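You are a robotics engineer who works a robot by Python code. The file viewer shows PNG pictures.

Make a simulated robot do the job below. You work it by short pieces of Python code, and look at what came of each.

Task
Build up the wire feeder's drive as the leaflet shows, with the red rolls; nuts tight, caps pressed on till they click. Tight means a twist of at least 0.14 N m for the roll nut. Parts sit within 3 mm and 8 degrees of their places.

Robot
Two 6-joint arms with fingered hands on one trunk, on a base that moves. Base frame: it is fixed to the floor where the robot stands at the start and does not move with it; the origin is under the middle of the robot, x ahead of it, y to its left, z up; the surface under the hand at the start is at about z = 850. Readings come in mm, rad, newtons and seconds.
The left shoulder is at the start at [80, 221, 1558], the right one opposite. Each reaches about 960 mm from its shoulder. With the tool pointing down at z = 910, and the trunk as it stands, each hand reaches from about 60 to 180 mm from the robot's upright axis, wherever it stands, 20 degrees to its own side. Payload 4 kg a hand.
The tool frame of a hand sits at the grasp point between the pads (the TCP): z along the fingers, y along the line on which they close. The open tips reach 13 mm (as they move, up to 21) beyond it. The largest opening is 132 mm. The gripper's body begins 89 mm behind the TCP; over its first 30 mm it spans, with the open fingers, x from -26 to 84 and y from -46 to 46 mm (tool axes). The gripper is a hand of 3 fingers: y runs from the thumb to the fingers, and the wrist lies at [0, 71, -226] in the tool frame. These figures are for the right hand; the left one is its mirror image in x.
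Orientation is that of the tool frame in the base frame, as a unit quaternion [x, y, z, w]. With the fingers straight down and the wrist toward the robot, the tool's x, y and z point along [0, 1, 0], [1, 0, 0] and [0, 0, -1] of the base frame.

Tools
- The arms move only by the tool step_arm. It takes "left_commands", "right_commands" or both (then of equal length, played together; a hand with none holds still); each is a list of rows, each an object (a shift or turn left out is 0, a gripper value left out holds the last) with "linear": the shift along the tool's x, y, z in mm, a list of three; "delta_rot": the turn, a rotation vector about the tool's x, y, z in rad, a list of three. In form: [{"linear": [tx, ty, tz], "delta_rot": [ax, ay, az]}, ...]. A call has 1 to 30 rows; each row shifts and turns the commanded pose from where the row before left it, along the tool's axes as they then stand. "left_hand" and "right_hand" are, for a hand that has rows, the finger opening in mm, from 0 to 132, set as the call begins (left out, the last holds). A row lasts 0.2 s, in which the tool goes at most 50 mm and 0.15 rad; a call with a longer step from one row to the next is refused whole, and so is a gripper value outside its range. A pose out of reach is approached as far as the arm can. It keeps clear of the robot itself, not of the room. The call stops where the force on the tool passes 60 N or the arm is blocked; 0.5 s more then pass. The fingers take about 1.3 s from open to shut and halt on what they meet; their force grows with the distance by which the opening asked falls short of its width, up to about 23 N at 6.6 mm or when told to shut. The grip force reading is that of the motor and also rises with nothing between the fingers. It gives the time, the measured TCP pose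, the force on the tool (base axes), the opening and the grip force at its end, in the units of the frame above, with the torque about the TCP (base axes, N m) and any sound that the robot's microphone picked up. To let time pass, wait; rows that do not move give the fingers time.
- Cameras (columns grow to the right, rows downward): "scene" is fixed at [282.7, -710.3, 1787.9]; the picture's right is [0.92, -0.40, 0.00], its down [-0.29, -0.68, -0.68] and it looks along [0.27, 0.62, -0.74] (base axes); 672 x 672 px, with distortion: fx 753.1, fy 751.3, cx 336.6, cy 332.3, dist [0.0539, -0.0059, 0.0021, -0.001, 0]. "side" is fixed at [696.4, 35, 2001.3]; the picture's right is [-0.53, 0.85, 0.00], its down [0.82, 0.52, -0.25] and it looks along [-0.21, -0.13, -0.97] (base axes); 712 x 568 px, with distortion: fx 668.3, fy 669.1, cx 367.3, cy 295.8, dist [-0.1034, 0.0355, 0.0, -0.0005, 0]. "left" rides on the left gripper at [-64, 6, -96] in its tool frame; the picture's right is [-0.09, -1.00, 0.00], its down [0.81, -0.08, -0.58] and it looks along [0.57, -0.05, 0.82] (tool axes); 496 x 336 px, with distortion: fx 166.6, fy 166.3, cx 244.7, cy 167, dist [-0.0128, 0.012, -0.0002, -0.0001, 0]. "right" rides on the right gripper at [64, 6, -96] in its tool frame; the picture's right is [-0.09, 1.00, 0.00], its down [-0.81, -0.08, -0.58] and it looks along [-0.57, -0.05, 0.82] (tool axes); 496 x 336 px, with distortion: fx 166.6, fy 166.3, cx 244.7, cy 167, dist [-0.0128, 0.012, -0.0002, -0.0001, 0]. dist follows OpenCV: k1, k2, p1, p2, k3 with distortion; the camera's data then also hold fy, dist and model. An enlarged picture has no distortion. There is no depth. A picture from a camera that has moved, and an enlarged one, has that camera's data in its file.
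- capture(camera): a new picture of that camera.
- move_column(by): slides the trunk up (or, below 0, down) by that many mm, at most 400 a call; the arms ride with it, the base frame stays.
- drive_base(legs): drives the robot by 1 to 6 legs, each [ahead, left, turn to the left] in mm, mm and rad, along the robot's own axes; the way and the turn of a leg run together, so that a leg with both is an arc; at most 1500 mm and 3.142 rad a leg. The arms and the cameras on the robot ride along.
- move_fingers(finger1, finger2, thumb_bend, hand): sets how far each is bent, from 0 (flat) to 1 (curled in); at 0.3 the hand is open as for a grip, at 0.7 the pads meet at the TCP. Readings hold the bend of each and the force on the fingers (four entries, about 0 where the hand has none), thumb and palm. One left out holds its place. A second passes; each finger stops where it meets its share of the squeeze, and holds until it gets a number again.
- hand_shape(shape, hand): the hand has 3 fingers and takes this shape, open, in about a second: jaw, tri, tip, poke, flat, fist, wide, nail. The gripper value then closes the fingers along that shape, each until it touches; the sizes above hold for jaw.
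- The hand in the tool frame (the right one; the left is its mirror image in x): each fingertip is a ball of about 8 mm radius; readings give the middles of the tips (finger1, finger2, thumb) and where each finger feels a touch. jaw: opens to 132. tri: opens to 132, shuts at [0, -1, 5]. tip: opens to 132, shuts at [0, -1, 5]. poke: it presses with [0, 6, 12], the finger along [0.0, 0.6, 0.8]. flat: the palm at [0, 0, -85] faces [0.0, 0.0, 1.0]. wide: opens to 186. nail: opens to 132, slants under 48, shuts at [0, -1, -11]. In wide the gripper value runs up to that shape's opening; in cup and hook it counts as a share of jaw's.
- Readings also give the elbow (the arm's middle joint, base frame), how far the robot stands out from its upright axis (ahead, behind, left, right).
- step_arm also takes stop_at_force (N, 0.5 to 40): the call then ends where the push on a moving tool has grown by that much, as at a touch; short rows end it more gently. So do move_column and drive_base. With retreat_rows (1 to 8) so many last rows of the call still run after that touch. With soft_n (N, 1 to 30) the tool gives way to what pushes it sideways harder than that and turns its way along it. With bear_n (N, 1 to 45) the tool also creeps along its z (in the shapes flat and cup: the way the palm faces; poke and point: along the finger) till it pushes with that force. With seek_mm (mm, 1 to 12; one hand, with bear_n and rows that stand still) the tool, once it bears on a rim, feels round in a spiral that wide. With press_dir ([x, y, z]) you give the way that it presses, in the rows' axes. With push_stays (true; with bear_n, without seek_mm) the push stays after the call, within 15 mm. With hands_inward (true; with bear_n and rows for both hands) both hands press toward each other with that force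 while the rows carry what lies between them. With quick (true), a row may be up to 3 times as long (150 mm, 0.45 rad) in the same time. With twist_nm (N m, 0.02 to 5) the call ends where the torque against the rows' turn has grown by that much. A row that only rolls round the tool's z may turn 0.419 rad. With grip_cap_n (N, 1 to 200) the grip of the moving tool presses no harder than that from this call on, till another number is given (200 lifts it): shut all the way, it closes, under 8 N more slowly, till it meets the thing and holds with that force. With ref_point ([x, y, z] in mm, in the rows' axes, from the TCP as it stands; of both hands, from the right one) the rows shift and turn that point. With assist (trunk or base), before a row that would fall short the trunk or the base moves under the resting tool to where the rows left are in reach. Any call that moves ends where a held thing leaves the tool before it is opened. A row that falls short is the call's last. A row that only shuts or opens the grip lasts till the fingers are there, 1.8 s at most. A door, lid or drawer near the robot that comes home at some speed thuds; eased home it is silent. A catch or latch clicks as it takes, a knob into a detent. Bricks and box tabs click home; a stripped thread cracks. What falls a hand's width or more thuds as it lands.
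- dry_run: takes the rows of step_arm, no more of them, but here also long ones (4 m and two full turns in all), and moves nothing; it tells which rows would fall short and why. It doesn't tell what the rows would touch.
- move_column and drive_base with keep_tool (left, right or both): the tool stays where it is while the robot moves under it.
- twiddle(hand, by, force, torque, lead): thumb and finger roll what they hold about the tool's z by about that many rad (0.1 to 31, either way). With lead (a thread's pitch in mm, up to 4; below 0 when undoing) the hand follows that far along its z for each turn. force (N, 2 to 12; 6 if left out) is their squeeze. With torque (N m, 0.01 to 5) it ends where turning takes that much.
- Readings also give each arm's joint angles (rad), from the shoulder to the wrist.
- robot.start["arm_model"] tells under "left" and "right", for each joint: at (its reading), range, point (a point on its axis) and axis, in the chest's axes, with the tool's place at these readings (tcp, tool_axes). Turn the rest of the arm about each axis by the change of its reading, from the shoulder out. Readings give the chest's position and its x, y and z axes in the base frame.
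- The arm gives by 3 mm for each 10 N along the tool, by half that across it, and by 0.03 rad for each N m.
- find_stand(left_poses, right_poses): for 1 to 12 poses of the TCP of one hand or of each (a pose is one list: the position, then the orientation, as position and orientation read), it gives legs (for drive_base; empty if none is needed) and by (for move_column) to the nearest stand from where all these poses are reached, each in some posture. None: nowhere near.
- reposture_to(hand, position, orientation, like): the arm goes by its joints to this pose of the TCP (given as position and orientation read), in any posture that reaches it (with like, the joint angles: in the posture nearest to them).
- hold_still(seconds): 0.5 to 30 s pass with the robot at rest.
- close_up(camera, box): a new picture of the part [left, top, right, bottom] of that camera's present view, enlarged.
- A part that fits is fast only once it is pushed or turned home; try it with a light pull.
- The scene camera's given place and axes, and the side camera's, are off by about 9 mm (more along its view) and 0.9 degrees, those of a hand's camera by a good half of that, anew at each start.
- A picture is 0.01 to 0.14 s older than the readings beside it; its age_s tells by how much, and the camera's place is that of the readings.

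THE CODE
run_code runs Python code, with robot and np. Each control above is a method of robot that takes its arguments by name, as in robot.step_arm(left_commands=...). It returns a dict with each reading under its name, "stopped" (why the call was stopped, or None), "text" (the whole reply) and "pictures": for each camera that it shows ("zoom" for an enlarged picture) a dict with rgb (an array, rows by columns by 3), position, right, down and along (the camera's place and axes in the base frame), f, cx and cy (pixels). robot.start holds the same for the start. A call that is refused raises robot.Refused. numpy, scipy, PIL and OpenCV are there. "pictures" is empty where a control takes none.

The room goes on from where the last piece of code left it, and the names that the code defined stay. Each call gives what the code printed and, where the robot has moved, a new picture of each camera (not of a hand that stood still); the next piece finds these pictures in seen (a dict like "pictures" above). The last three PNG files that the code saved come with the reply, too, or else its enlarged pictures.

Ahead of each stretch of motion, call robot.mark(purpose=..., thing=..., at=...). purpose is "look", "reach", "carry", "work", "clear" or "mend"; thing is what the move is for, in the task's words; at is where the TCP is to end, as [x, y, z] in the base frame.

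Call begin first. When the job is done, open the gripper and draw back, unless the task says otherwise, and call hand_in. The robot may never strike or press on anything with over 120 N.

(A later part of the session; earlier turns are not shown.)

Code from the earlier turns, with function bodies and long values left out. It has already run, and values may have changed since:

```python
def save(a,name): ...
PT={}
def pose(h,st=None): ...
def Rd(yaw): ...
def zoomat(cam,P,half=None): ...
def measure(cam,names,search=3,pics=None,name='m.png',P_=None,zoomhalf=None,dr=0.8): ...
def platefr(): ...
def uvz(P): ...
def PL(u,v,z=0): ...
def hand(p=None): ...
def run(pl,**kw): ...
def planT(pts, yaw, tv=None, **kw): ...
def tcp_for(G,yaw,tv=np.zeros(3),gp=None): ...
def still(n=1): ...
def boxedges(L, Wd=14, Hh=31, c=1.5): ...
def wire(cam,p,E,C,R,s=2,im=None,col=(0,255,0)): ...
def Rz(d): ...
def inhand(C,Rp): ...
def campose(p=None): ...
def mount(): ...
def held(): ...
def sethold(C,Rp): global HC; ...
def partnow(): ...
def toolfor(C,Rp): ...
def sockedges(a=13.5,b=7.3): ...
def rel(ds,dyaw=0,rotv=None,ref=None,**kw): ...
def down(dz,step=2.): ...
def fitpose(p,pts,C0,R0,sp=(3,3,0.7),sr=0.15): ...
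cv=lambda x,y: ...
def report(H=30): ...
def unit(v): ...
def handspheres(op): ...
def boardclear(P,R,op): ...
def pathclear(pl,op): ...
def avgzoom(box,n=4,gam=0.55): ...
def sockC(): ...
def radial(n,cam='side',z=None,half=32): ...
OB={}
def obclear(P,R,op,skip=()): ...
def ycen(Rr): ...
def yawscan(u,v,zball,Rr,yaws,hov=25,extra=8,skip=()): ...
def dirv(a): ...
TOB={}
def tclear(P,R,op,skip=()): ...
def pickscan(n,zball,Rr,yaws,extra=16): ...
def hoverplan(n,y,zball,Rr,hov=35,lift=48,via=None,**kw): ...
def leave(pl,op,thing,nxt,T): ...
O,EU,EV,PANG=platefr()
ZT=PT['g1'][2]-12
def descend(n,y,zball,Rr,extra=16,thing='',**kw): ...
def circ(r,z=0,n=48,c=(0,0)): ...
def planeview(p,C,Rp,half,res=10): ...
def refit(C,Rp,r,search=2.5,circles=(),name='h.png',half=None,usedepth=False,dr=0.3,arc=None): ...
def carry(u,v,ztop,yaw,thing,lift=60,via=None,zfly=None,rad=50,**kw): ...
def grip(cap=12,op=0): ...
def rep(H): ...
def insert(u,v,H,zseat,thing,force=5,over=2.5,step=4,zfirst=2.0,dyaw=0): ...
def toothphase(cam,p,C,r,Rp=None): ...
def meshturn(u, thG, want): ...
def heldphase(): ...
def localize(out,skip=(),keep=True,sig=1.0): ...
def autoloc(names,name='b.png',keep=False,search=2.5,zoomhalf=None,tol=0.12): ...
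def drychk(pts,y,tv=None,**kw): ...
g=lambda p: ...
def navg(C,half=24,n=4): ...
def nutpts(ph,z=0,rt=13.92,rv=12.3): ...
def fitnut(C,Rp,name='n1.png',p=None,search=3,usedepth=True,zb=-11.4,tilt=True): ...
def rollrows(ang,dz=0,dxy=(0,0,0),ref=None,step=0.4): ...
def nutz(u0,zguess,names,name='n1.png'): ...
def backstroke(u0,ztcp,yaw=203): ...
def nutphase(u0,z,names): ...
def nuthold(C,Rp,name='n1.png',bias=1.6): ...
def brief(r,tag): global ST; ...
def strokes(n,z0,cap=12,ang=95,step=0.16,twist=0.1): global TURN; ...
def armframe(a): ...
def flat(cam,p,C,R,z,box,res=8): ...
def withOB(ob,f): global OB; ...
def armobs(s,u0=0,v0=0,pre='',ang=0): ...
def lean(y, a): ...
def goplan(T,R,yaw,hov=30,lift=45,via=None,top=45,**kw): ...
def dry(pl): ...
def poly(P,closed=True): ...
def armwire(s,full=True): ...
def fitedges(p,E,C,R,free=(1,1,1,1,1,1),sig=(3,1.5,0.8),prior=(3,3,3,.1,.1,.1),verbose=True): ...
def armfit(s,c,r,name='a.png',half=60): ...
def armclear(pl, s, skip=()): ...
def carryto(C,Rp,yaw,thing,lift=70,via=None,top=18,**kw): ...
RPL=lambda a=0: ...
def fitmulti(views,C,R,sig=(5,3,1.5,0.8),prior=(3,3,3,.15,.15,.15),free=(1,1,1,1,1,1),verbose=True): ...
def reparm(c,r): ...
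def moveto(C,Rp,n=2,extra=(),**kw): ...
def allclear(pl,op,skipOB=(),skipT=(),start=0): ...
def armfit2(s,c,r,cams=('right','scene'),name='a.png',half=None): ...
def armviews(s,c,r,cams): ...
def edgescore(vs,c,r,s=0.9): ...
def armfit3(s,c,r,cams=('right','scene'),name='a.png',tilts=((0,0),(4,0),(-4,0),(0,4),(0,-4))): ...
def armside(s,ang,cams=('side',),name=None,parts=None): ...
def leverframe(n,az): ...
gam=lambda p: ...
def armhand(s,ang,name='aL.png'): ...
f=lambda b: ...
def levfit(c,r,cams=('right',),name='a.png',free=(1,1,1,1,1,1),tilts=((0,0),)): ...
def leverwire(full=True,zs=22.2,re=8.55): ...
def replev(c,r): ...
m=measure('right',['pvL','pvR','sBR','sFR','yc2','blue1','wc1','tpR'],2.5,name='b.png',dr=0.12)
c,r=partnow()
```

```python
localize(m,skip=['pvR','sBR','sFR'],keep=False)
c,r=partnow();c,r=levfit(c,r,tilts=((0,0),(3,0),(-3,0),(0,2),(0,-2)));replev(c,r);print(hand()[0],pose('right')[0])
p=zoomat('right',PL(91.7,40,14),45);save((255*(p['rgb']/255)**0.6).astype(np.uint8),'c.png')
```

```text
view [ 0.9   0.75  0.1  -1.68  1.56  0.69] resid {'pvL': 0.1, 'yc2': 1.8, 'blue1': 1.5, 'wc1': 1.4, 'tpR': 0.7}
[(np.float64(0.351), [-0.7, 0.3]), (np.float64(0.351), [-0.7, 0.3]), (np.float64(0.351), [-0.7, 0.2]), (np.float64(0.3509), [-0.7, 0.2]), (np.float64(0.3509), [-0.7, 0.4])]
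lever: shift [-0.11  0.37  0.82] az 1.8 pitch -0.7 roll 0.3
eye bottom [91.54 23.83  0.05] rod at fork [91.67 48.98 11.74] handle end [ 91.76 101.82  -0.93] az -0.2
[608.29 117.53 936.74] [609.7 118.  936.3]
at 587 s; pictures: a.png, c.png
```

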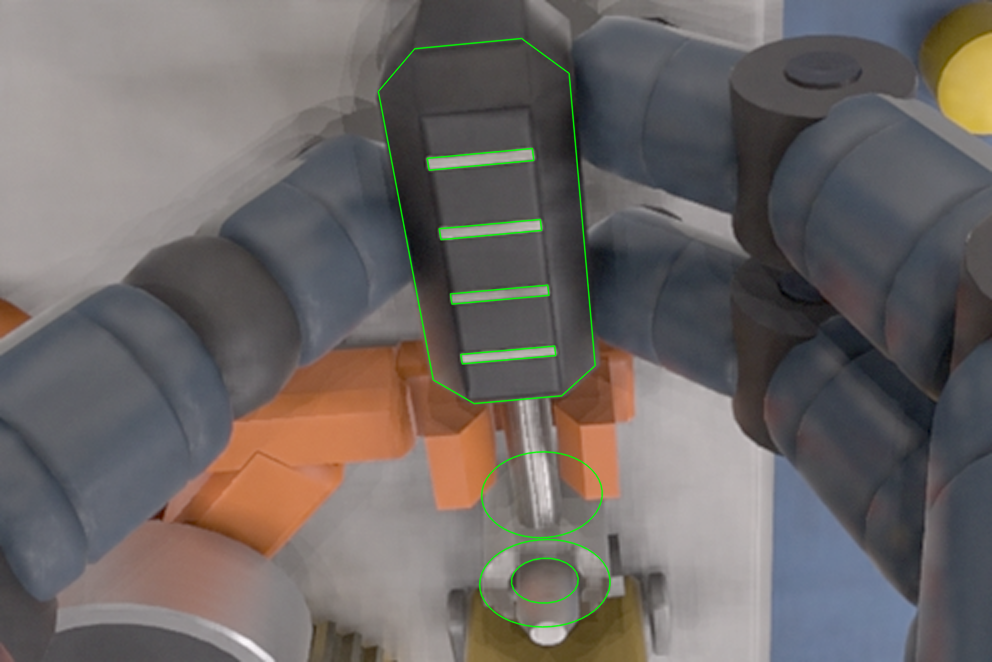

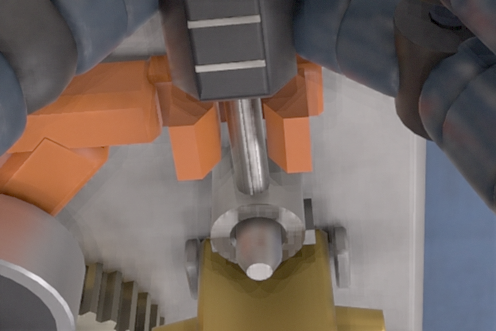

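```python
print(OB['levL'],OB['eyeL'])
o=OB['levL'];OB['levR']=(o[0],91.7)+tuple(o[2:]);o=OB['eyeL'];OB['eyeR']=(o[0],91.7)+tuple(o[2:])
for k,v in OB.items(): print(k,np.round(v[1:],1))
print(TOB)
a=robot.close_up(camera='scene',box=[335,235,415,315])['pictures']['zoom']['rgb'];save(a,'a.png')
a=robot.close_up(camera='scene',box=[420,335,500,425])['pictures']['zoom']['rgb'];save(a,'b.png')
for n in ['yc2','yc1','wc1','wc2']:
    print(n);pickscan(n,ZT+9.5,9.45,[-140,-120,-100,-88,-70,-50,-30,-10,10],extra=14)
```

```text
('b', -92, 80.5, 9.2, 22, 0, 22, 0) ('c', -92, 24.3, 8.5, 0, 16)
shL [-40.  -20.    4.7   0.   35.7]
pvL [-22.   58.    3.8   0.   30.7]
tpL [-92.   24.    3.8   0.   23.7]
gdL [-92   0  13   7   0  30   0]
nzL [-92.    0.   22.    3.3  18.5  25.5   0. ]
skL [-92.    0.   10.   14.5   0.    8.    0. ]
sk2L [-92.    0.   16.5   6.    0.    6.    0. ]
shR [ 40.  -20.    4.7   0.   35.7]
pvR [22.  58.   3.8  0.  30.7]
tpR [92.  24.   3.8  0.  23.7]
gdR [92  0 13  7  0 30  0]
nzR [92.   0.  22.   3.3 18.5 25.5  0. ]
skR [92.   0.  10.  14.5  0.   8.   0. ]
sk2R [92.   0.  16.5  6.   0.   6.   0. ]
gdC [ 0  0  9  7  0 30  0]
nzC [ 0.   0.  18.   3.3 18.5 25.5  0. ]
skC [ 0.   0.   6.  10.5  0.   6.   0. ]
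skC2 [ 0.   0.  12.5  6.   0.   6.   0. ]
pinP [  0.  -44.6   4.7   0.   19.6]
pinion [  0.  -44.6  19.5   0.   13. ]
gearR [ 40.  -20.   26.5   0.   12.7]
gearL [-40.  -20.   26.5   0.   12.7]
rollL [-40.  -20.   20.   12.7  26.7]
rollR [ 40.  -20.   20.   12.7  26.7]
nutL [-40.  -20.   14.   26.7  49.5]
nutR [ 40.  -20.   14.   26.7  49.5]
prL [-40.   20.   20.   12.6  26.7]
R_boss [21.8 57.8 11.   0.  21.4]
R_bar [51.7 49.4 24.   6.   0.  12.  -0.8]
R_l1 [ 32.   34.7  16.8   6.    0.   12.  -64.2]
R_l2 [50.9 32.4 17.4  6.   0.  12.  47.7]
R_pb [39.3 19.6  9.4  0.  12.5]
R_pin [39.3 19.6  4.7  0.  36. ]
R_f1 [82.7 48.9  4.   6.   0.  20.  -0.8]
R_f2 [98.7 48.7  4.   6.   0.  20.  -0.8]
L_boss [-22.1  57.8  11.    0.   21.4]
L_bar [ -52.    49.4   24.     6.     0.    12.  -179.3]
L_l1 [ -32.3   34.7   16.8    6.     0.    12.  -115.9]
L_l2 [-51.3  32.4  17.4   6.    0.   12.  132.2]
L_pb [-39.6  19.6   9.4   0.   12.5]
L_pin [-39.6  19.6   4.7   0.   36. ]
L_f1 [ -83.    49.1    4.     6.     0.    20.  -179.3]
L_f2 [ -99.    48.9    4.     6.     0.    20.  -179.3]
prR [39.2 20.  20.  12.6 26.7]
levL [-92.   80.5   9.2  22.    0.   22.    0. ]
eyeL [-92.   24.3   8.5   0.   16. ]
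levR [91.7 80.5  9.2 22.   0.  22.   0. ]
eyeR [91.7 24.3  8.5  0.  16. ]
{'blue1': [(np.float64(509.1564632184045), np.float64(-100.88179518186759), 20, np.float64(865.9740662816712))], 'blue2': [(np.float64(634.0682606112157), np.float64(-309.3431615131494), 20, np.float64(865.9430426737968))], 'yc1': [(np.float64(540.3228158222247), np.float64(36.23643310682081), 9.5, np.float64(864.6013598891782))], 'yc2': [(np.float64(581.9529497068687), np.float64(37.39381436094749), 9.5, np.float64(864.6098768187803))], 'wc1': [(np.float64(457.02959829507034), np.float64(-99.69678282954277), 9.5, np.float64(864.5957101622247))], 'wc2': [(np.float64(787.6363796424624), np.float64(-299.0554087366582), 9.5, np.float64(864.5981563955804))]}
yc2
   -140 (-1.7, 'yc1') (-0.07, 6, array([  60., -234.]))
   -120 (-7.6, 'plate') (0.4, 6, array([  62., -231.]))
   -100 (-11.5, 'plate') (0.87, 6, array([  72., -222.]))
   -88 (-11.5, 'plate') (0.89, 5, array([  81., -216.]))
   -70 (-11.5, 'plate') (0.68, 5, array([  99., -205.]))
   -50 (-4.4, 'plate') (0.46, 5, array([ 120., -193.]))
   -30 (5.0, 'yc1') (0.27, 5, array([ 139., -179.]))
   -10 (-2.8, 'yc1') (0.12, 5, array([ 155., -165.]))
   10 (-3.4, 'yc1') (0.01, 5, array([ 164., -152.]))
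yc1
   -140 (4.4, 'plate') (0.07, 6, array([  42., -258.]))
   -120 (-7.9, 'plate') (0.29, 6, array([  40., -254.]))
   -100 (-11.5, 'plate') (0.8, 6, array([  46., -244.]))
   -88 (-11.5, 'plate') (0.93, 5, array([  54., -237.]))
   -70 (-11.5, 'plate') (0.72, 5, array([  69., -225.]))
   -50 (-4.7, 'plate') (0.49, 5, array([  88., -211.]))
   -30 (-3.0, 'yc2') (0.29, 5, array([ 107., -197.]))
   -10 (-1.1, 'yc2') (0.13, 5, array([ 123., -183.]))
   10 (-0.6, 'yc2') (0.0, 5, array([ 133., -171.]))
wc1
   -140 (7.3, 'blue1') (0.01, 6, array([ -78., -328.]))
   -120 (17.1, 'blue1') (0.55, 1, array([ -89., -297.]))
   -100 (19.4, 'blue1') (0.59, 1, array([ -82., -273.]))
   -88 (14.6, 'blue1') (0.62, 1, array([ -73., -265.]))
   -70 (8.0, 'blue1') (0.56, 5, array([ -56., -258.]))
   -50 (0.4, 'blue1') (0.35, 5, array([ -35., -255.]))
   -30 (-3.5, 'blue1') (0.17, 5, array([ -15., -254.]))
   -10 (-2.3, 'blue1') (0.04, 5, array([   1., -255.]))
   10 (-2.6, 'blue1') (-0.06, 5, array([  13., -256.]))
wc2
   -140 (15.4, 'leaflet1') (0.97, 5, array([ 198., -255.]))
   -120 (21.4, 'leaflet1') (0.76, 5, array([ 221., -265.]))
   -100 (17.3, 'leaflet0') (0.57, 5, array([ 249., -274.]))
   -88 (12.7, 'leaflet0') (0.48, 5, array([ 268., -278.]))
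   -70 (14.6, 'leaflet0') (0.38, 5, array([ 297., -283.]))
   -50 (22.1, 'leaflet0') (0.34, 3, array([ 336., -285.]))
   -30 (4.3, 'leaflet0') None
   -10 (-7.5, 'leaflet0') None
   10 (-12.2, 'leaflet0') None
at 587 s; pictures: a.png, b.png
```

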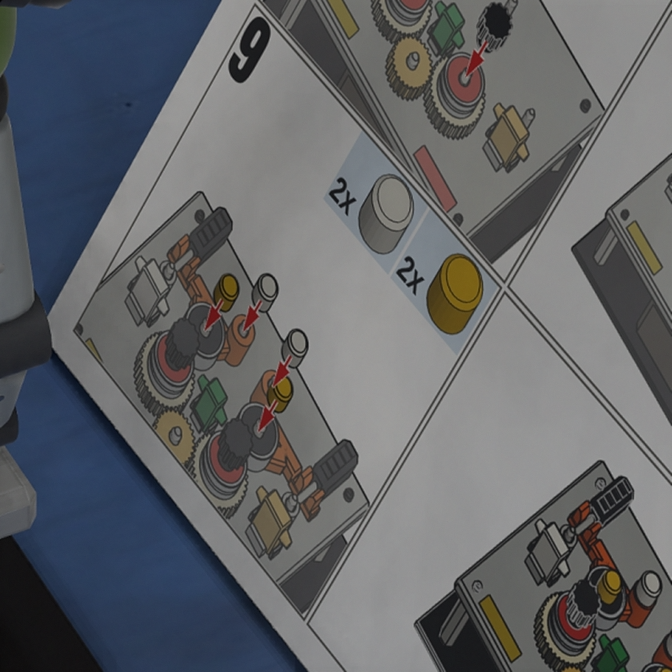

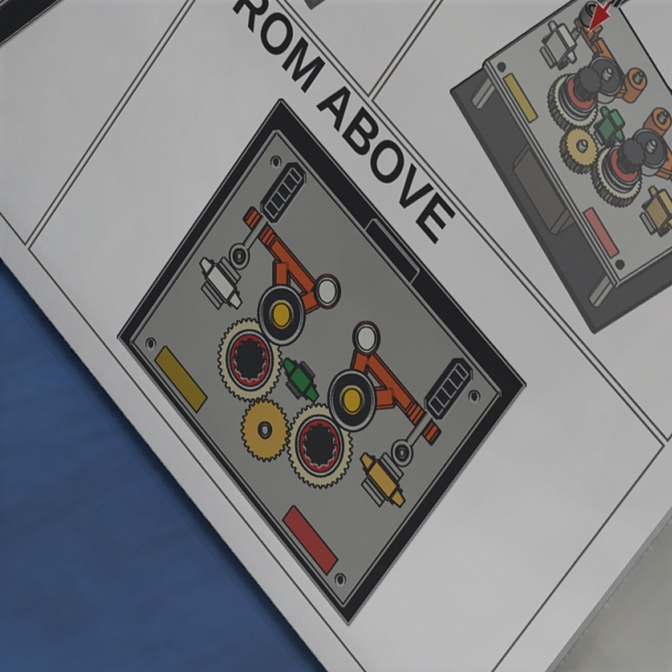

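```python
ys=[-130,-115,-100,-88,-75,-60,-45,-30,-15]
print('white L');yawscan(-21.95,58.2,21.4+9.5,9.45,ys,extra=8,skip=('pvL','L_boss'))
print('white R');yawscan(21.95,58.2,21.4+9.5,9.45,ys,extra=8,skip=('pvR','R_boss'))
OB['wL']=('c',-21.95,58.2,9.45,21.4,34.5);OB['wR']=('c',21.95,58.2,9.45,21.4,34.5)
print('yellow L');yawscan(-39.6,19.6,26.7+9.5,9.45,ys,extra=8,skip=('L_pin','prL'))
print('yellow R');yawscan(39.3,19.6,26.7+9.5,9.45,ys,extra=8,skip=('R_pin','prR'))
OB.pop('wL');OB.pop('wR')
for n in ['yc2','yc1']:
    print(n);pickscan(n,ZT+9.5,9.45,[-150,-140,-135,-130,-45,-40,-35,-30,-25,-20,-15],extra=10)
```

```text
white L
-130 (0.7, 'prL') (np.float64(0.05), 6) | -115 (4.1, 'prL') (np.float64(0.04), 6) | -100 (7.7, 'pvR') (np.float64(0.4), 6) | -88 (10.2, 'prL') (np.float64(0.65), 6) | -75 (5.6, 'prL') (np.float64(0.81), 5) | -60 (0.7, 'prL') (np.float64(0.66), 5) | -45 (-2.8, 'prL') (np.float64(0.51), 5) | -30 (-3.8, 'prL') (np.float64(0.37), 5) | -15 (-3.8, 'prL') (np.float64(0.24), 5) | 
white R
-130 (-3.9, 'prR') (np.float64(-0.02), 6) | -115 (-4.4, 'prR') (np.float64(0.11), 6) | -100 (-3.5, 'prR') (np.float64(0.45), 6) | -88 (-1.3, 'prR') (np.float64(0.7), 6) | -75 (1.5, 'prR') (np.float64(0.74), 5) | -60 (5.3, 'prR') (np.float64(0.59), 5) | -45 (9.6, 'prR') (np.float64(0.43), 5) | -30 (7.0, 'prR') (np.float64(0.29), 5) | -15 (1.8, 'prR') (np.float64(0.15), 5) | 
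yellow L
-130 (-5.4, 'nutL') (np.float64(0.16), 6) | -115 (0.9, 'nutL') (np.float64(-0.07), 6) | -100 (3.0, 'rollL') (np.float64(0.29), 6) | -88 (3.8, 'nzC') (np.float64(0.55), 6) | -75 (5.0, 'nzC') (np.float64(0.8), 6) | -60 (2.5, 'wL') (np.float64(0.68), 5) | -45 (2.5, 'wL') (np.float64(0.53), 5) | -30 (-1.8, 'nutL') (np.float64(0.39), 5) | -15 (-8.6, 'nutL') (np.float64(0.25), 5) | 
yellow R
-130 (-6.2, 'nutR') (np.float64(0.04), 6) | -115 (0.4, 'nutR') (np.float64(0.04), 6) | -100 (2.8, 'rollR') (np.float64(0.39), 6) | -88 (4.9, 'rollR') (np.float64(0.63), 6) | -75 (5.0, 'gdC') (np.float64(0.73), 5) | -60 (4.3, 'nzC') (np.float64(0.57), 5) | -45 (3.9, 'nzC') (np.float64(0.41), 5) | -30 (-0.9, 'nutR') (np.float64(0.26), 5) | -15 (-8.6, 'nutR') (np.float64(0.12), 5) | 
yc2
   -150 (-1.6, 'yc1') (0.23, 6, array([  62., -234.]))
   -140 (-0.6, 'yc1') (-0.07, 6, array([  60., -234.]))
   -135 (0.5, 'yc1') (-0.05, 6, array([  60., -234.]))
   -130 (-1.4, 'plate') (0.11, 6, array([  60., -233.]))
   -45 (-0.7, 'plate') (0.41, 5, array([ 125., -189.]))
   -40 (2.5, 'plate') (0.36, 5, array([ 130., -186.]))
   -35 (6.0, 'plate') (0.32, 5, array([ 135., -182.]))
   -30 (5.6, 'yc1') (0.27, 5, array([ 139., -179.]))
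   -25 (3.5, 'yc1') (0.23, 5, array([ 143., -175.]))
   -20 (1.6, 'yc1') (0.19, 5, array([ 148., -172.]))
   -15 (-0.1, 'yc1') (0.15, 5, array([ 151., -168.]))
yc1
   -150 (4.2, 'yc2') (0.37, 6, array([  45., -257.]))
   -140 (5.0, 'plate') (0.07, 6, array([  42., -258.]))
   -135 (1.5, 'plate') (-0.09, 6, array([  41., -258.]))
   -130 (-1.6, 'plate') (-0.03, 6, array([  40., -257.]))
   -45 (-1.0, 'plate') (0.44, 5, array([  93., -207.]))
   -40 (-0.1, 'yc2') (0.39, 5, array([  98., -204.]))
   -35 (-1.0, 'yc2') (0.34, 5, array([ 103., -200.]))
   -30 (-1.6, 'yc2') (0.29, 5, array([ 107., -197.]))
   -25 (-1.6, 'yc2') (0.25, 5, array([ 111., -193.]))
   -20 (-1.3, 'yc2') (0.2, 5, array([ 116., -190.]))
   -15 (-1.0, 'yc2') (0.16, 5, array([ 119., -186.]))
at 587 s; pictures: none, as the robot has not moved
```

```python
opc,ycc=ycen(9.45);print(opc,ycc)
ZB=ZT+9.4
def capT(n,y): R=Rd(y);return np.r_[PT[n][:2],ZB]-R@[0,ycc+0.4,4.5],R
T,R=capT('wc1',-90)
pl=goplan(T,R,-90,hov=28,lift=50,via=[[540,0,985]],top=45)
dry(pl);allclear(pl,29,skipOB=('levR',));allclear(pl,29)
```

```text
13.527042301917334 2.0364788490413295
plan right: 11 rows, L 345, tilt max 0 deg, worst margin (np.float64(0.58), 3, 7), ik err 0.0, q end [-0.3  -0.53  0.    1.84  0.73 -1.18  1.64]
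11 every row is in reach
clear: plate (8.7, 'R_f2') 0 table (1.5, 'plate') 0 [8.7, 8.7, 8.9, 10.4, 15.8, 23.1, 29.4, 28.6, 29.2]
clear: plate (4.5, 'levR') 0 table (1.5, 'plate') 0 [4.5, 4.5, 4.5, 5.6, 9.1, 15.2, 22.7, 24.5, 26.8]
at 587 s; pictures: scene, side
```

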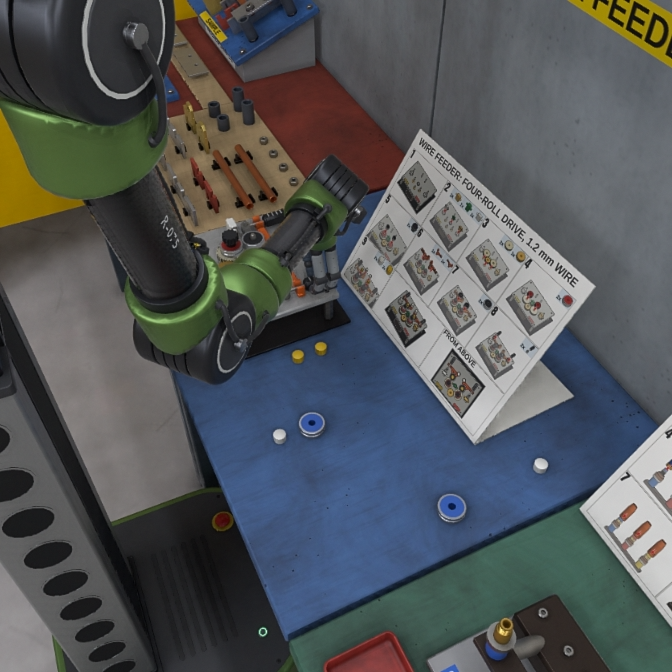

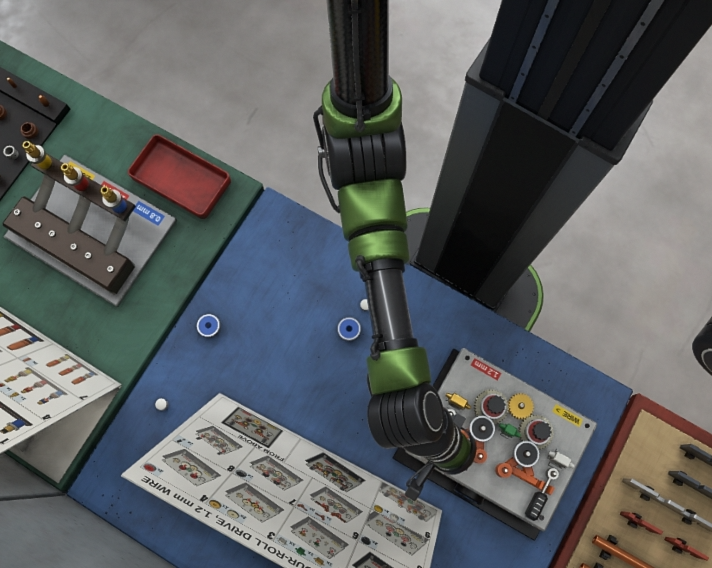

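```python
leave(pl,29,'tension lever','white cap',T)
m=measure('right',['wc1','blue1','yc1','yc2'],3,name='b.png',dr=0.2)
p=zoomat('side',PL(0,20,20),135);save(p['rgb'],'a.png')
```

```text
t 588.8 stopped: None | P [609.4 118.2 936. ] yaw -87.7 tilt [-1.39  0.66  0.  ] | F [-0.6, 0.5, 2.1] T [0.05, 0.01, -0.02] | open 29.2 grip 0.0
   tips [[12.8, 21.5, 4.9], [-12.0, 22.1, 4.6], [-0.1, -23.4, 3.6]] ff [0.0, 0.0, 0.1, 0.0, 1.7, 0.0] q [-0.716, 0.096, 0.0, 1.436, 0.572, -1.143, 2.114]
   >> right_touch: [-, -, [4.1, -25.9, 15.1]] | right joints allow a turn about the tool's z of: [0.524, -1.745]
t 591.6 stopped: None | P [458.3 -97.  891.7] yaw -90.1 tilt [-0.11  0.    0.  ] | F [-0.5, -0.1, 0.2] T [0.01, -0.02, -0.04] | open 28.7 grip 0.0
   tips [[12.8, 21.5, 4.9], [-12.0, 22.1, 4.6], [-0.4, -24.1, 5.6]] ff [0.0, 0.0, 0.1, 0.1, 0.0, 0.0] q [-0.328, -0.531, 0.0, 1.843, 0.723, -1.161, 1.653]
   >> right joints allow a turn about the tool's z of: [0.698, -1.571]
at 592 s; pictures: scene, right, side, b.png, a.png
```

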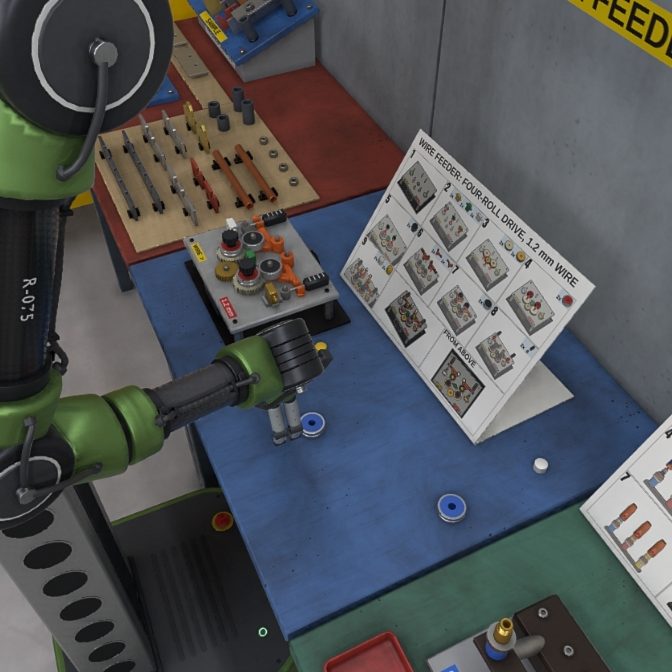

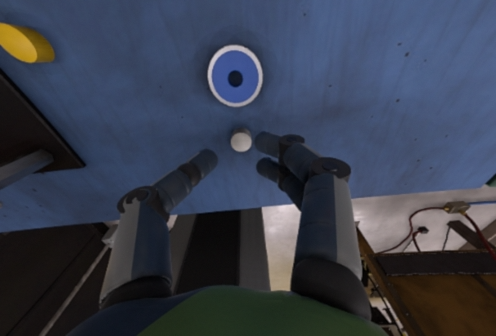

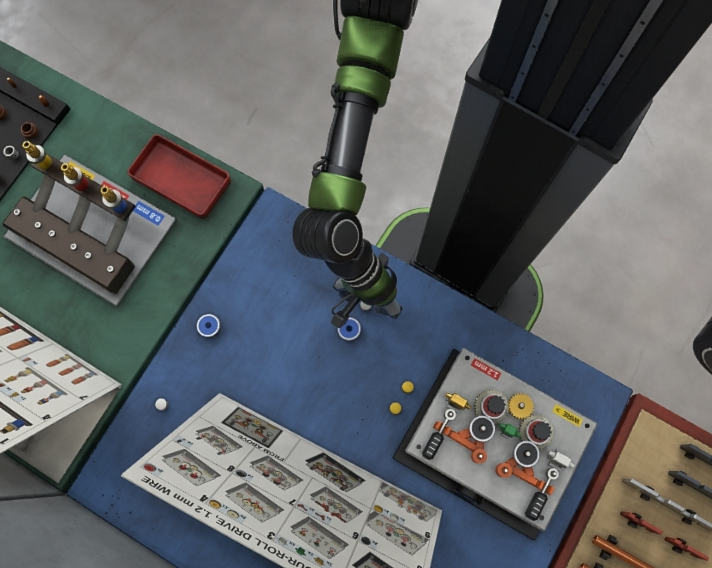

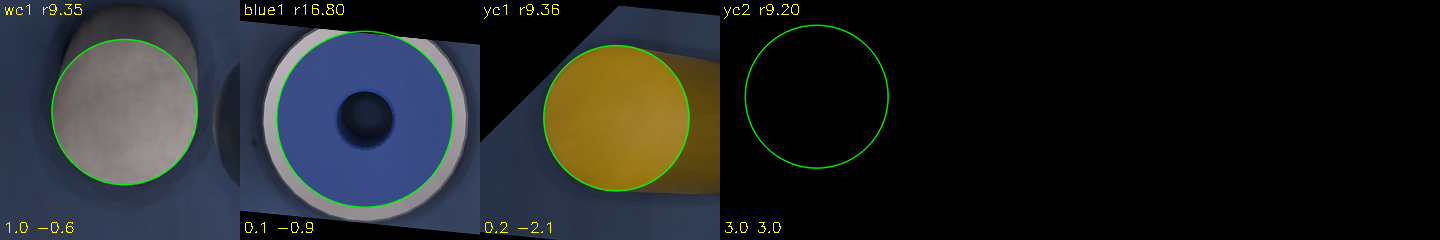

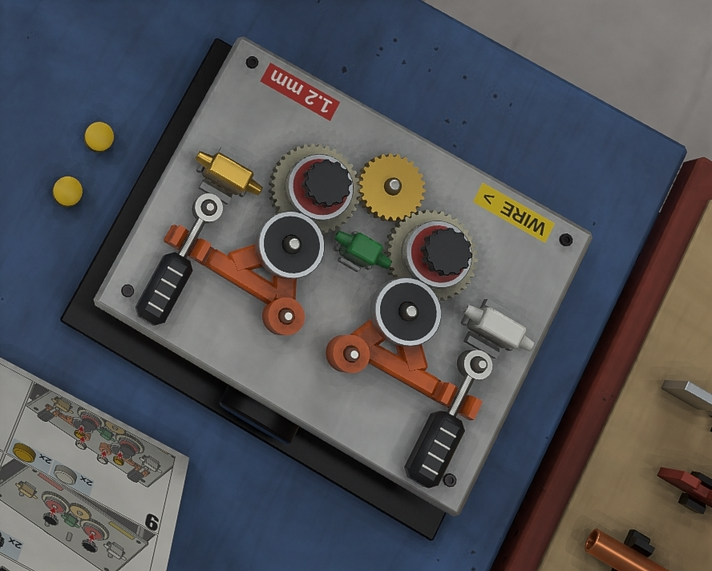

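```python
localize(m,skip=['yc2'],keep=False)
print(hand()[0],pose('right')[0],T)
robot.mark(purpose='reach',thing='white cap',at=list(T))
run(planT([T+[0,0,14],T],-90,d1=12,v=14))
m=measure('right',['wc1','blue1'],3,name='b.png',dr=0.2)
localize(m,keep=False);H,RH=hand();print(H,RH.T@(PT['wc1']-H))
```

```text
view [-0.67  0.75 -0.94 -0.67  0.7  -1.73] resid {'wc1': 1.9, 'blue1': 1.4, 'yc1': 0.1}
[456.22 -96.68 892.86] [458.3 -97.  891.7] [457.05 -97.3  865.83]
plan right: 3 rows, L 27, tilt max 0 deg, worst margin (np.float64(0.64), 1, 0), ik err 0.0, q end [-0.31 -0.49  0.    1.73  0.75 -1.12  1.58]
t 592.6 stopped: None | P [458.5 -97.1 865.9] yaw -90.1 tilt [-0.11  0.    0.  ] | F [0.4, 0.4, 2.1] T [0.06, -0.01, 0.04] | open 28.9 grip 0.1
   tips [[12.8, 21.5, 4.9], [-12.0, 22.1, 4.6], [-0.4, -24.1, 5.6]] ff [0.0, 0.0, 0.0, 0.0, 1.6, 0.1] q [-0.318, -0.499, 0.0, 1.744, 0.745, -1.117, 1.593]
   >> right_touch: [-, -, [-0.1, -25.7, 14.7]] | right joints allow a turn about the tool's z of: [0.698, -5.061]
view [ 0.67  0.34 -2.41 -0.28  1.02 -0.71] resid {'wc1': 1.5, 'blue1': 0.7}
[458.44 -97.71 866.82] [-1.38  2.03  2.31]
at 593 s; pictures: scene, right, side, b.png
```

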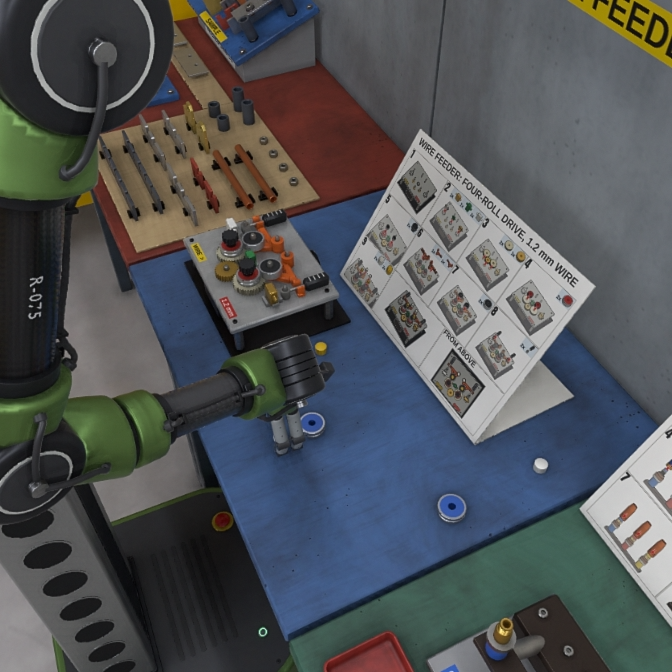

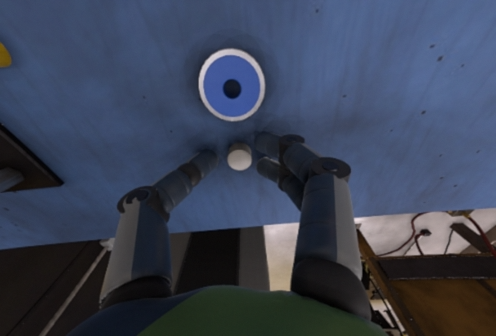

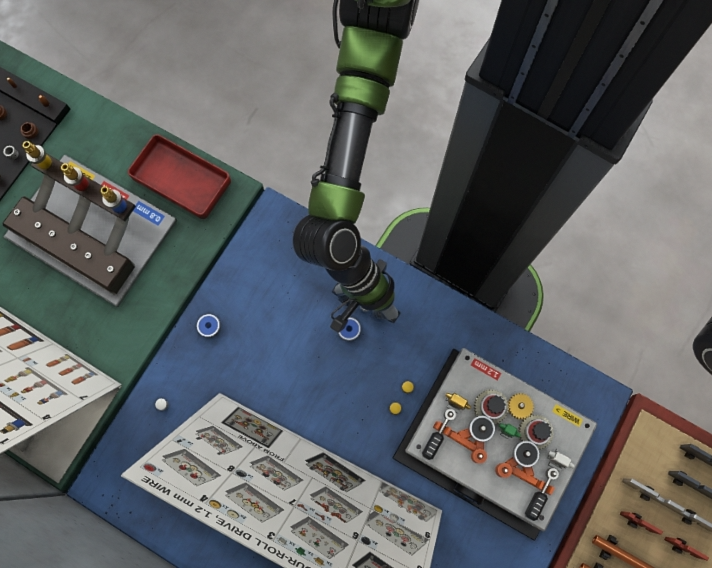

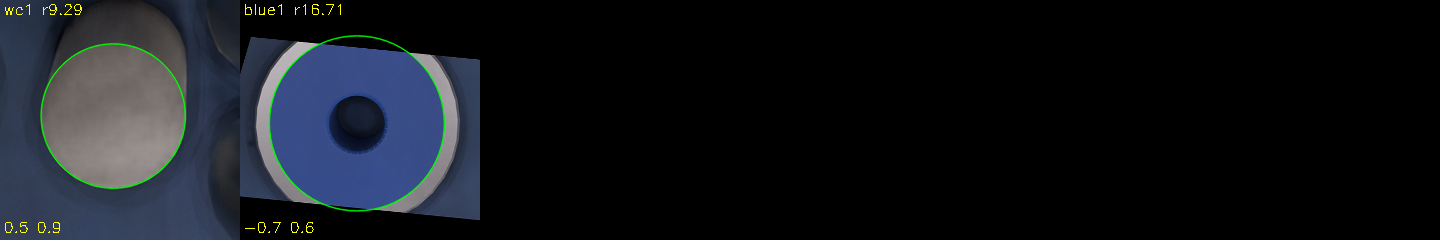

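```python
rel([[-1.4,0,-1.2]])
r_=grip(18)
C=refit(PT['wc1'].copy(),np.eye(3),9.4,search=3,circles=[(9.4,-12.6)] if False else (),name='h.png',half=30,dr=0.3)
H,RH=hand();print(C,RH.T@(C-H))
```

```text
t 593.2 stopped: None | P [457.9 -96.6 863.7] yaw -90.1 tilt [-0.11  0.    0.  ] | F [0.3, 0.3, 3.0] T [0.0, -0.01, -0.02] | open 30.4 grip 0.1
   tips [[12.8, 21.5, 4.9], [-12.0, 22.1, 4.6], [0.6, -22.9, 3.9]] ff [0.2, 1.6, 0.0, 0.0, 1.6, 0.0] q [-0.321, -0.503, 0.0, 1.74, 0.747, -1.11, 1.592]
   >> right_touch: [-, [-11.5, 20.7, 13.8], [-1.1, -24.8, 14.1]] | right joints allow a turn about the tool's z of: [0.698, -5.061]
t 594.0 stopped: None | P [457.6 -95.6 864.2] yaw -90.1 tilt [0. 0. 0.] | F [-0.8, 1.6, 6.6] T [0.04, 0.02, 0.02] | open 13.3 grip 0.1
   tips [[12.1, 13.2, 4.6], [-12.0, 14.2, 5.8], [0.0, -16.7, 4.3]] ff [1.9, 1.2, 0.1, 0.1, 4.4, 0.0] q [-0.321, -0.503, 0.0, 1.742, 0.747, -1.112, 1.592]
   >> right_touch: [[9.9, 12.3, 12.6], [-12.3, 12.9, 12.9], [-1.5, -17.3, 14.5]] | right joints allow a turn about the tool's z of: [0.698, -5.061]
t 594.9 stopped: None | P [456.5 -98.2 863.2] yaw -90.1 tilt [-0.23  0.    0.  ] | F [0.6, -1.3, 3.8] T [-0.03, -0.04, 0.03] | open 12.0 grip 17.9
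   tips [[11.7, 10.1, 5.6], [-12.4, 12.1, 4.0], [0.0, -12.4, 2.9]] ff [12.4, 11.9, 0.1, 0.1, 16.4, 0.0] q [-0.321, -0.503, 0.0, 1.74, 0.745, -1.11, 1.593]
   >> right_touch: [[7.4, 9.1, 6.4], [-7.9, 9.2, 4.7], [-1.4, -6.2, 3.2]] | right joints allow a turn about the tool's z of: [0.698, -5.061]
held: shift -1.81 -0.80  r 9.50 (9.40)
[ 455.24 -100.54  864.51] [0.09 2.57 0.27]
at 595 s; pictures: scene, right, side, h.png
```

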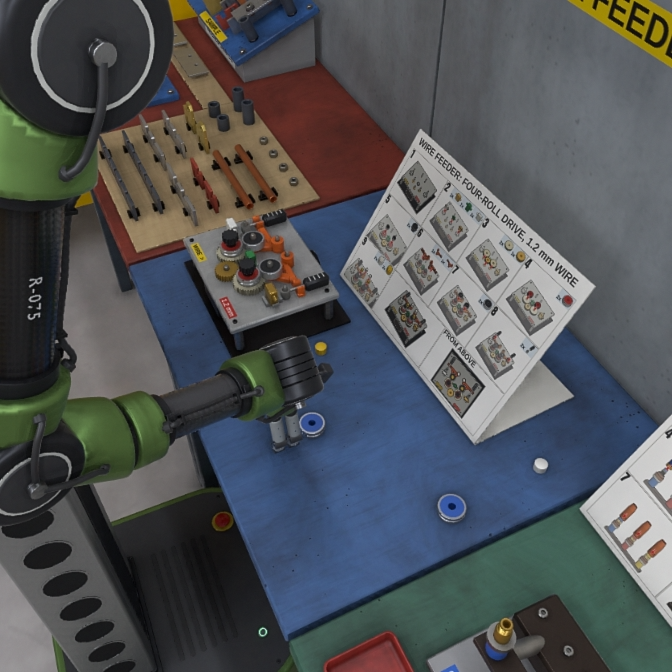

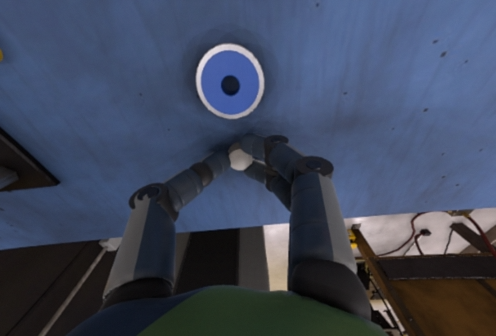

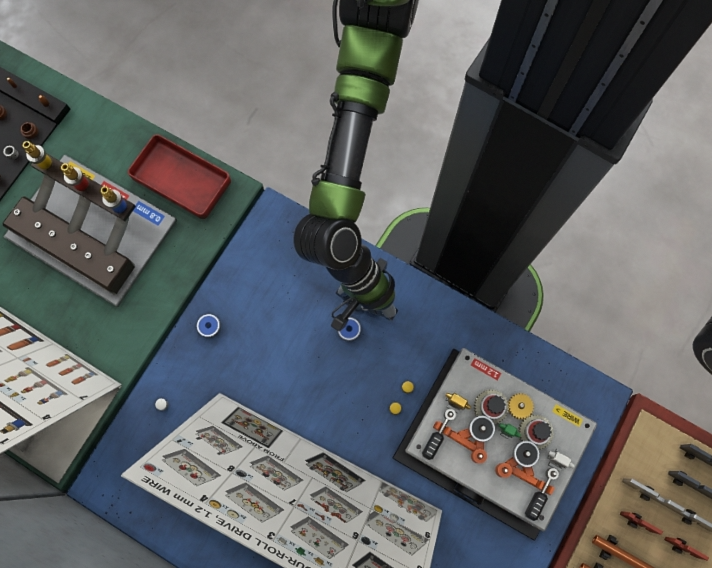

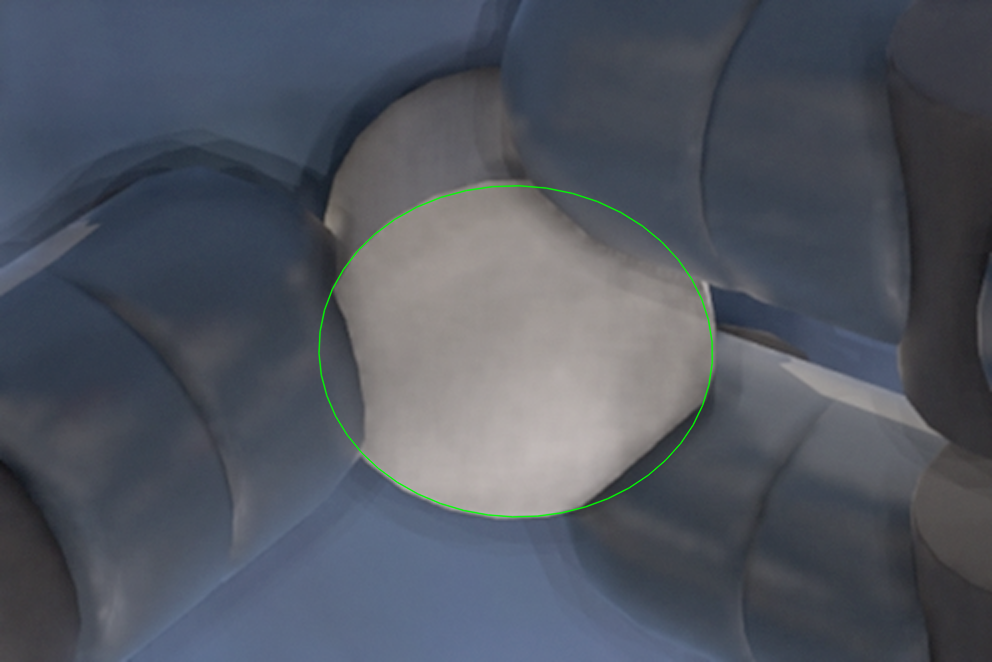

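```python
sethold(C,np.eye(3));TOB.pop('wc1')
HCAP=12.6
pl=carry(-21.97,58.23,30.8+5+HCAP,-88,'white cap',lift=70,via=[[505,30,995]],zfly=O[2]+72)
dry(pl);allclear(pl,12,start=1)
hc,hr=held();off=pose('right')[0]-hand()[0]
print([uvz(P-off+R@hc).round().tolist() for P,R in zip(pl['Ps'],pl['Rs'])])
```

```text
plan right: 13 rows, L 443, tilt max 0 deg, worst margin (np.float64(0.56), 3, 3), ik err 0.0, q end [-0.92  0.27  0.    1.31  0.49 -1.05  2.33]
13 every row is in reach
clear: plate (9.7, 'pvL') 13 table (17.6, 'blue1') 1 [99, 99, 99, 99, 99, 99, 99, 99, 99]
[[304.0, -81.0, -58.0], [304.0, -81.0, -40.0], [302.0, -80.0, -8.0], [278.0, -69.0, 23.0], [244.0, -55.0, 41.0], [209.0, -40.0, 58.0], [172.0, -24.0, 69.0], [134.0, -8.0, 72.0], [96.0, 8.0, 72.0], [58.0, 24.0, 72.0], [20.0, 41.0, 72.0], [-10.0, 53.0, 69.0], [-22.0, 58.0, 59.0], [-22.0, 58.0, 48.0]]
at 595 s; pictures: scene, side
```

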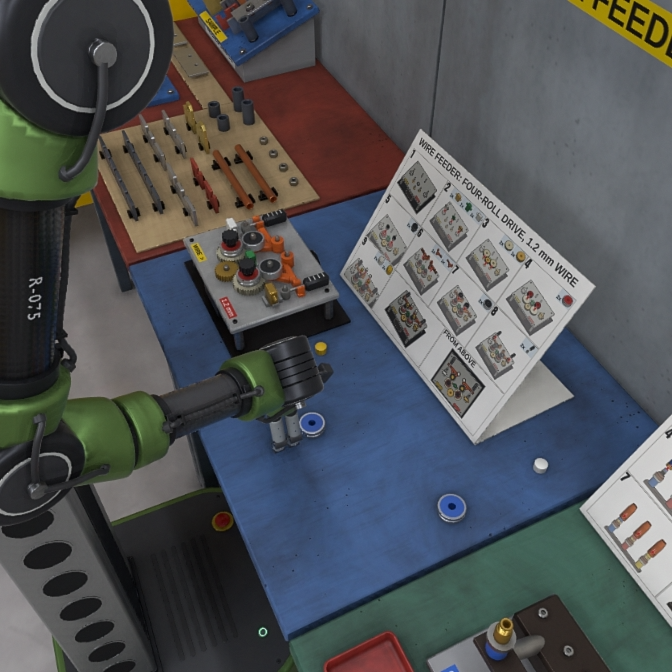

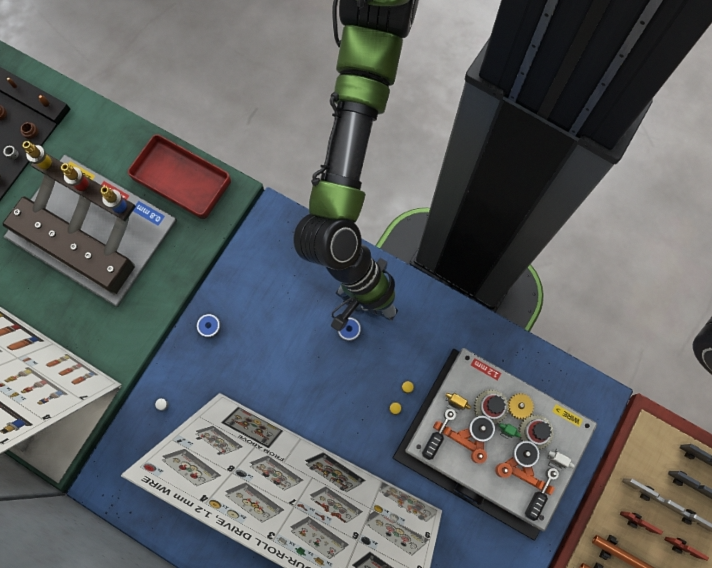

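```python
run(pl)
m=measure('right',['pvL','pvR','tpL','tpR','sBL','sBR','sFL','sFR','shP'],2.5,name='b.png',dr=0.12)
C,Rp=partnow();C2=refit(C,Rp,9.45,search=2,circles=[(9.45,-12.6)],name='h.png',half=30,dr=0.3)
```

```text
t 598.9 stopped: None | P [584.9 234.5 972.2] yaw -88.3 tilt [-0.11 -0.12 -0.  ] | F [0.1, -0.5, 0.0] T [0.0, 0.0, 0.0] | open 11.4 grip 17.8
   tips [[12.4, 10.5, 4.4], [-11.7, 10.5, 3.9], [-0.6, -11.9, 2.2]] ff [11.4, 11.7, 0.0, 0.0, 14.4, 0.1] q [-0.932, 0.262, 0.0, 1.325, 0.475, -1.054, 2.346]
   >> right_touch: [[7.0, 8.2, 4.1], [-8.2, 8.9, 3.7], [-0.8, -5.6, 3.6]] | right joints allow a turn about the tool's z of: [0.349, -5.585]
held: shift -0.36 0.36  r 8.97 (9.45)
at 599 s; pictures: scene, right, side, b.png, h.png
```

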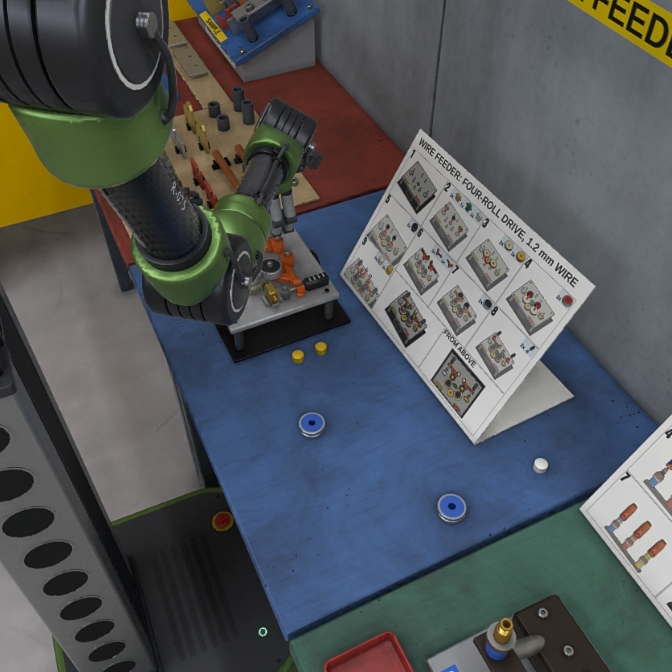

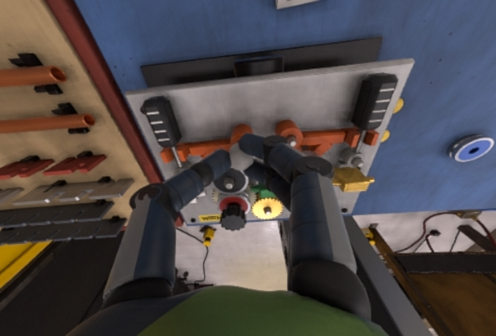

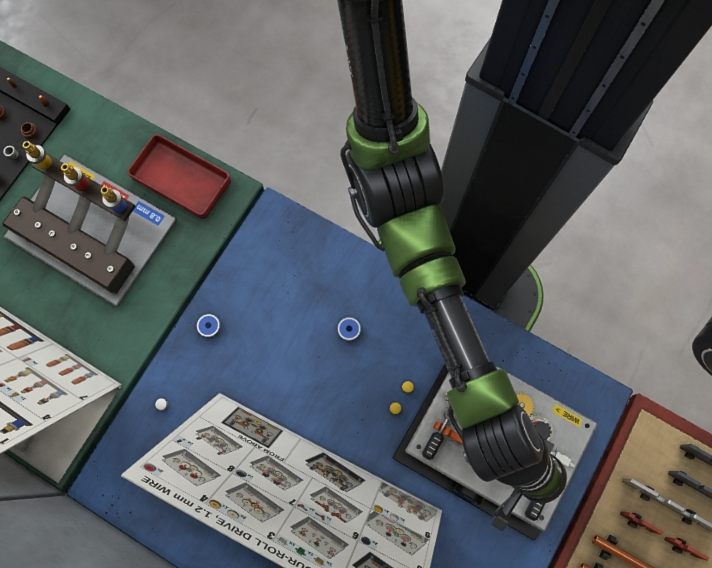

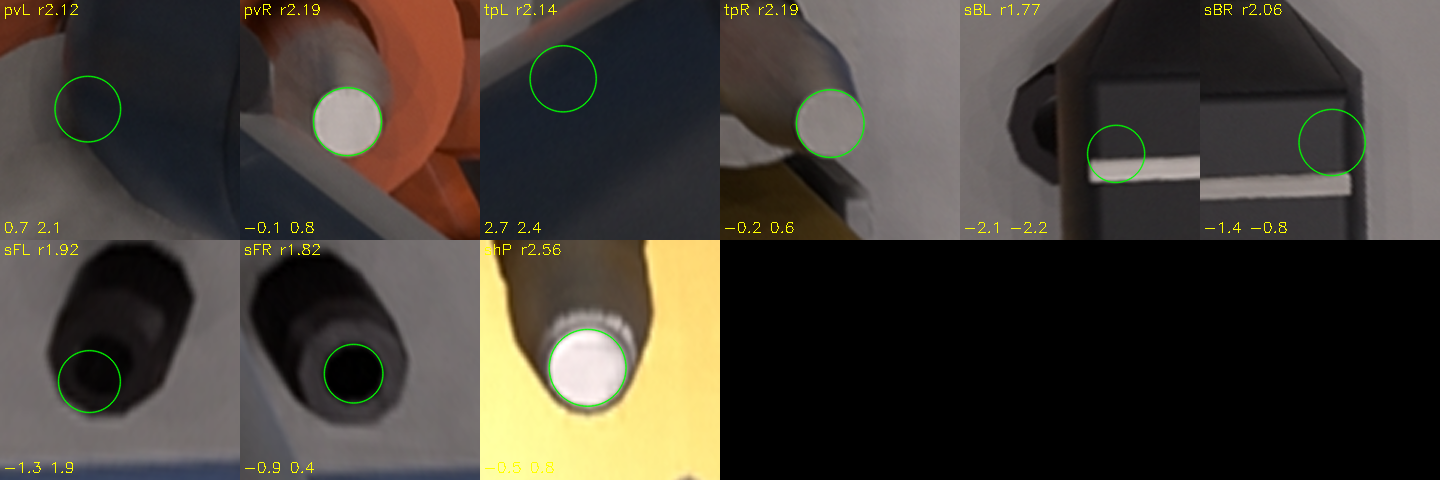

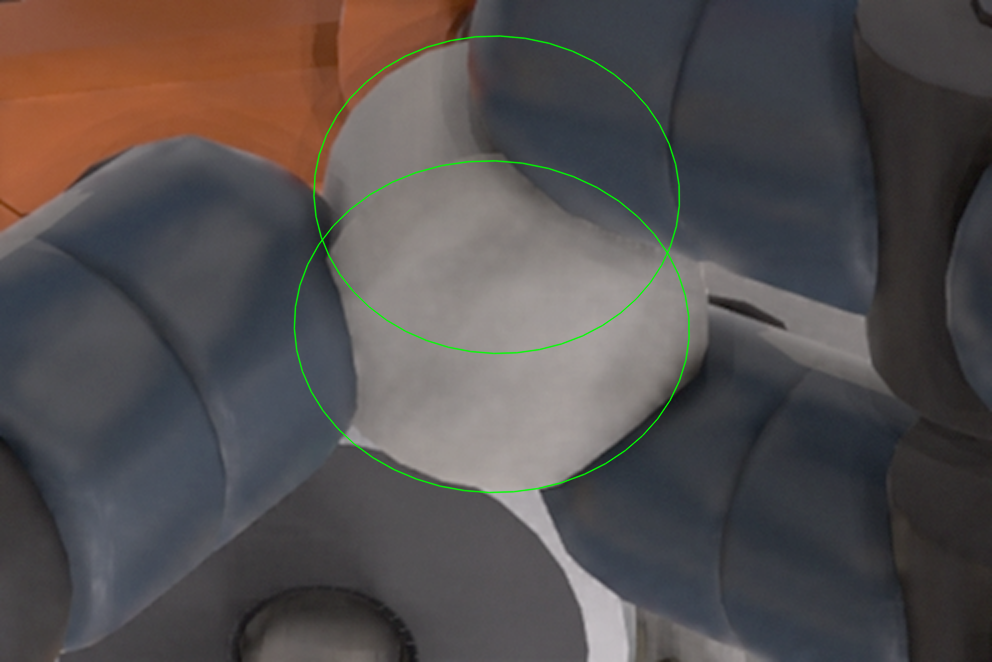

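```python
localize(m,skip=['pvL','tpL','sBL','sBR','sFL'],keep=False)
def capview(C,Rp,name='h.png',box=(218,134,266,166),gam=0.7):
    p=robot.close_up(camera='right',box=[216,138,267,172])['pictures']['zoom']
    p=dict(p);raw=p['rgb'].copy();p['rgb']=(255*(p['rgb']/255)**gam).astype(np.uint8)
    save(wire('right',p,np.concatenate([circ(9.45),circ(9.45,-12.6)]),C,Rp,2),name);return p
C,Rp=partnow();p=capview(C,Rp);print(p['rgb'].shape,uvz(C))
```

```text
view [ 0.87 -0.04  0.25  1.11 -0.   -0.27] resid {'pvR': 0.3, 'tpR': 0.2, 'sFR': 0.7, 'shP': 0.0}
(331, 496, 3) [-23.1   58.59  50.35]
at 599 s; pictures: h.png
```

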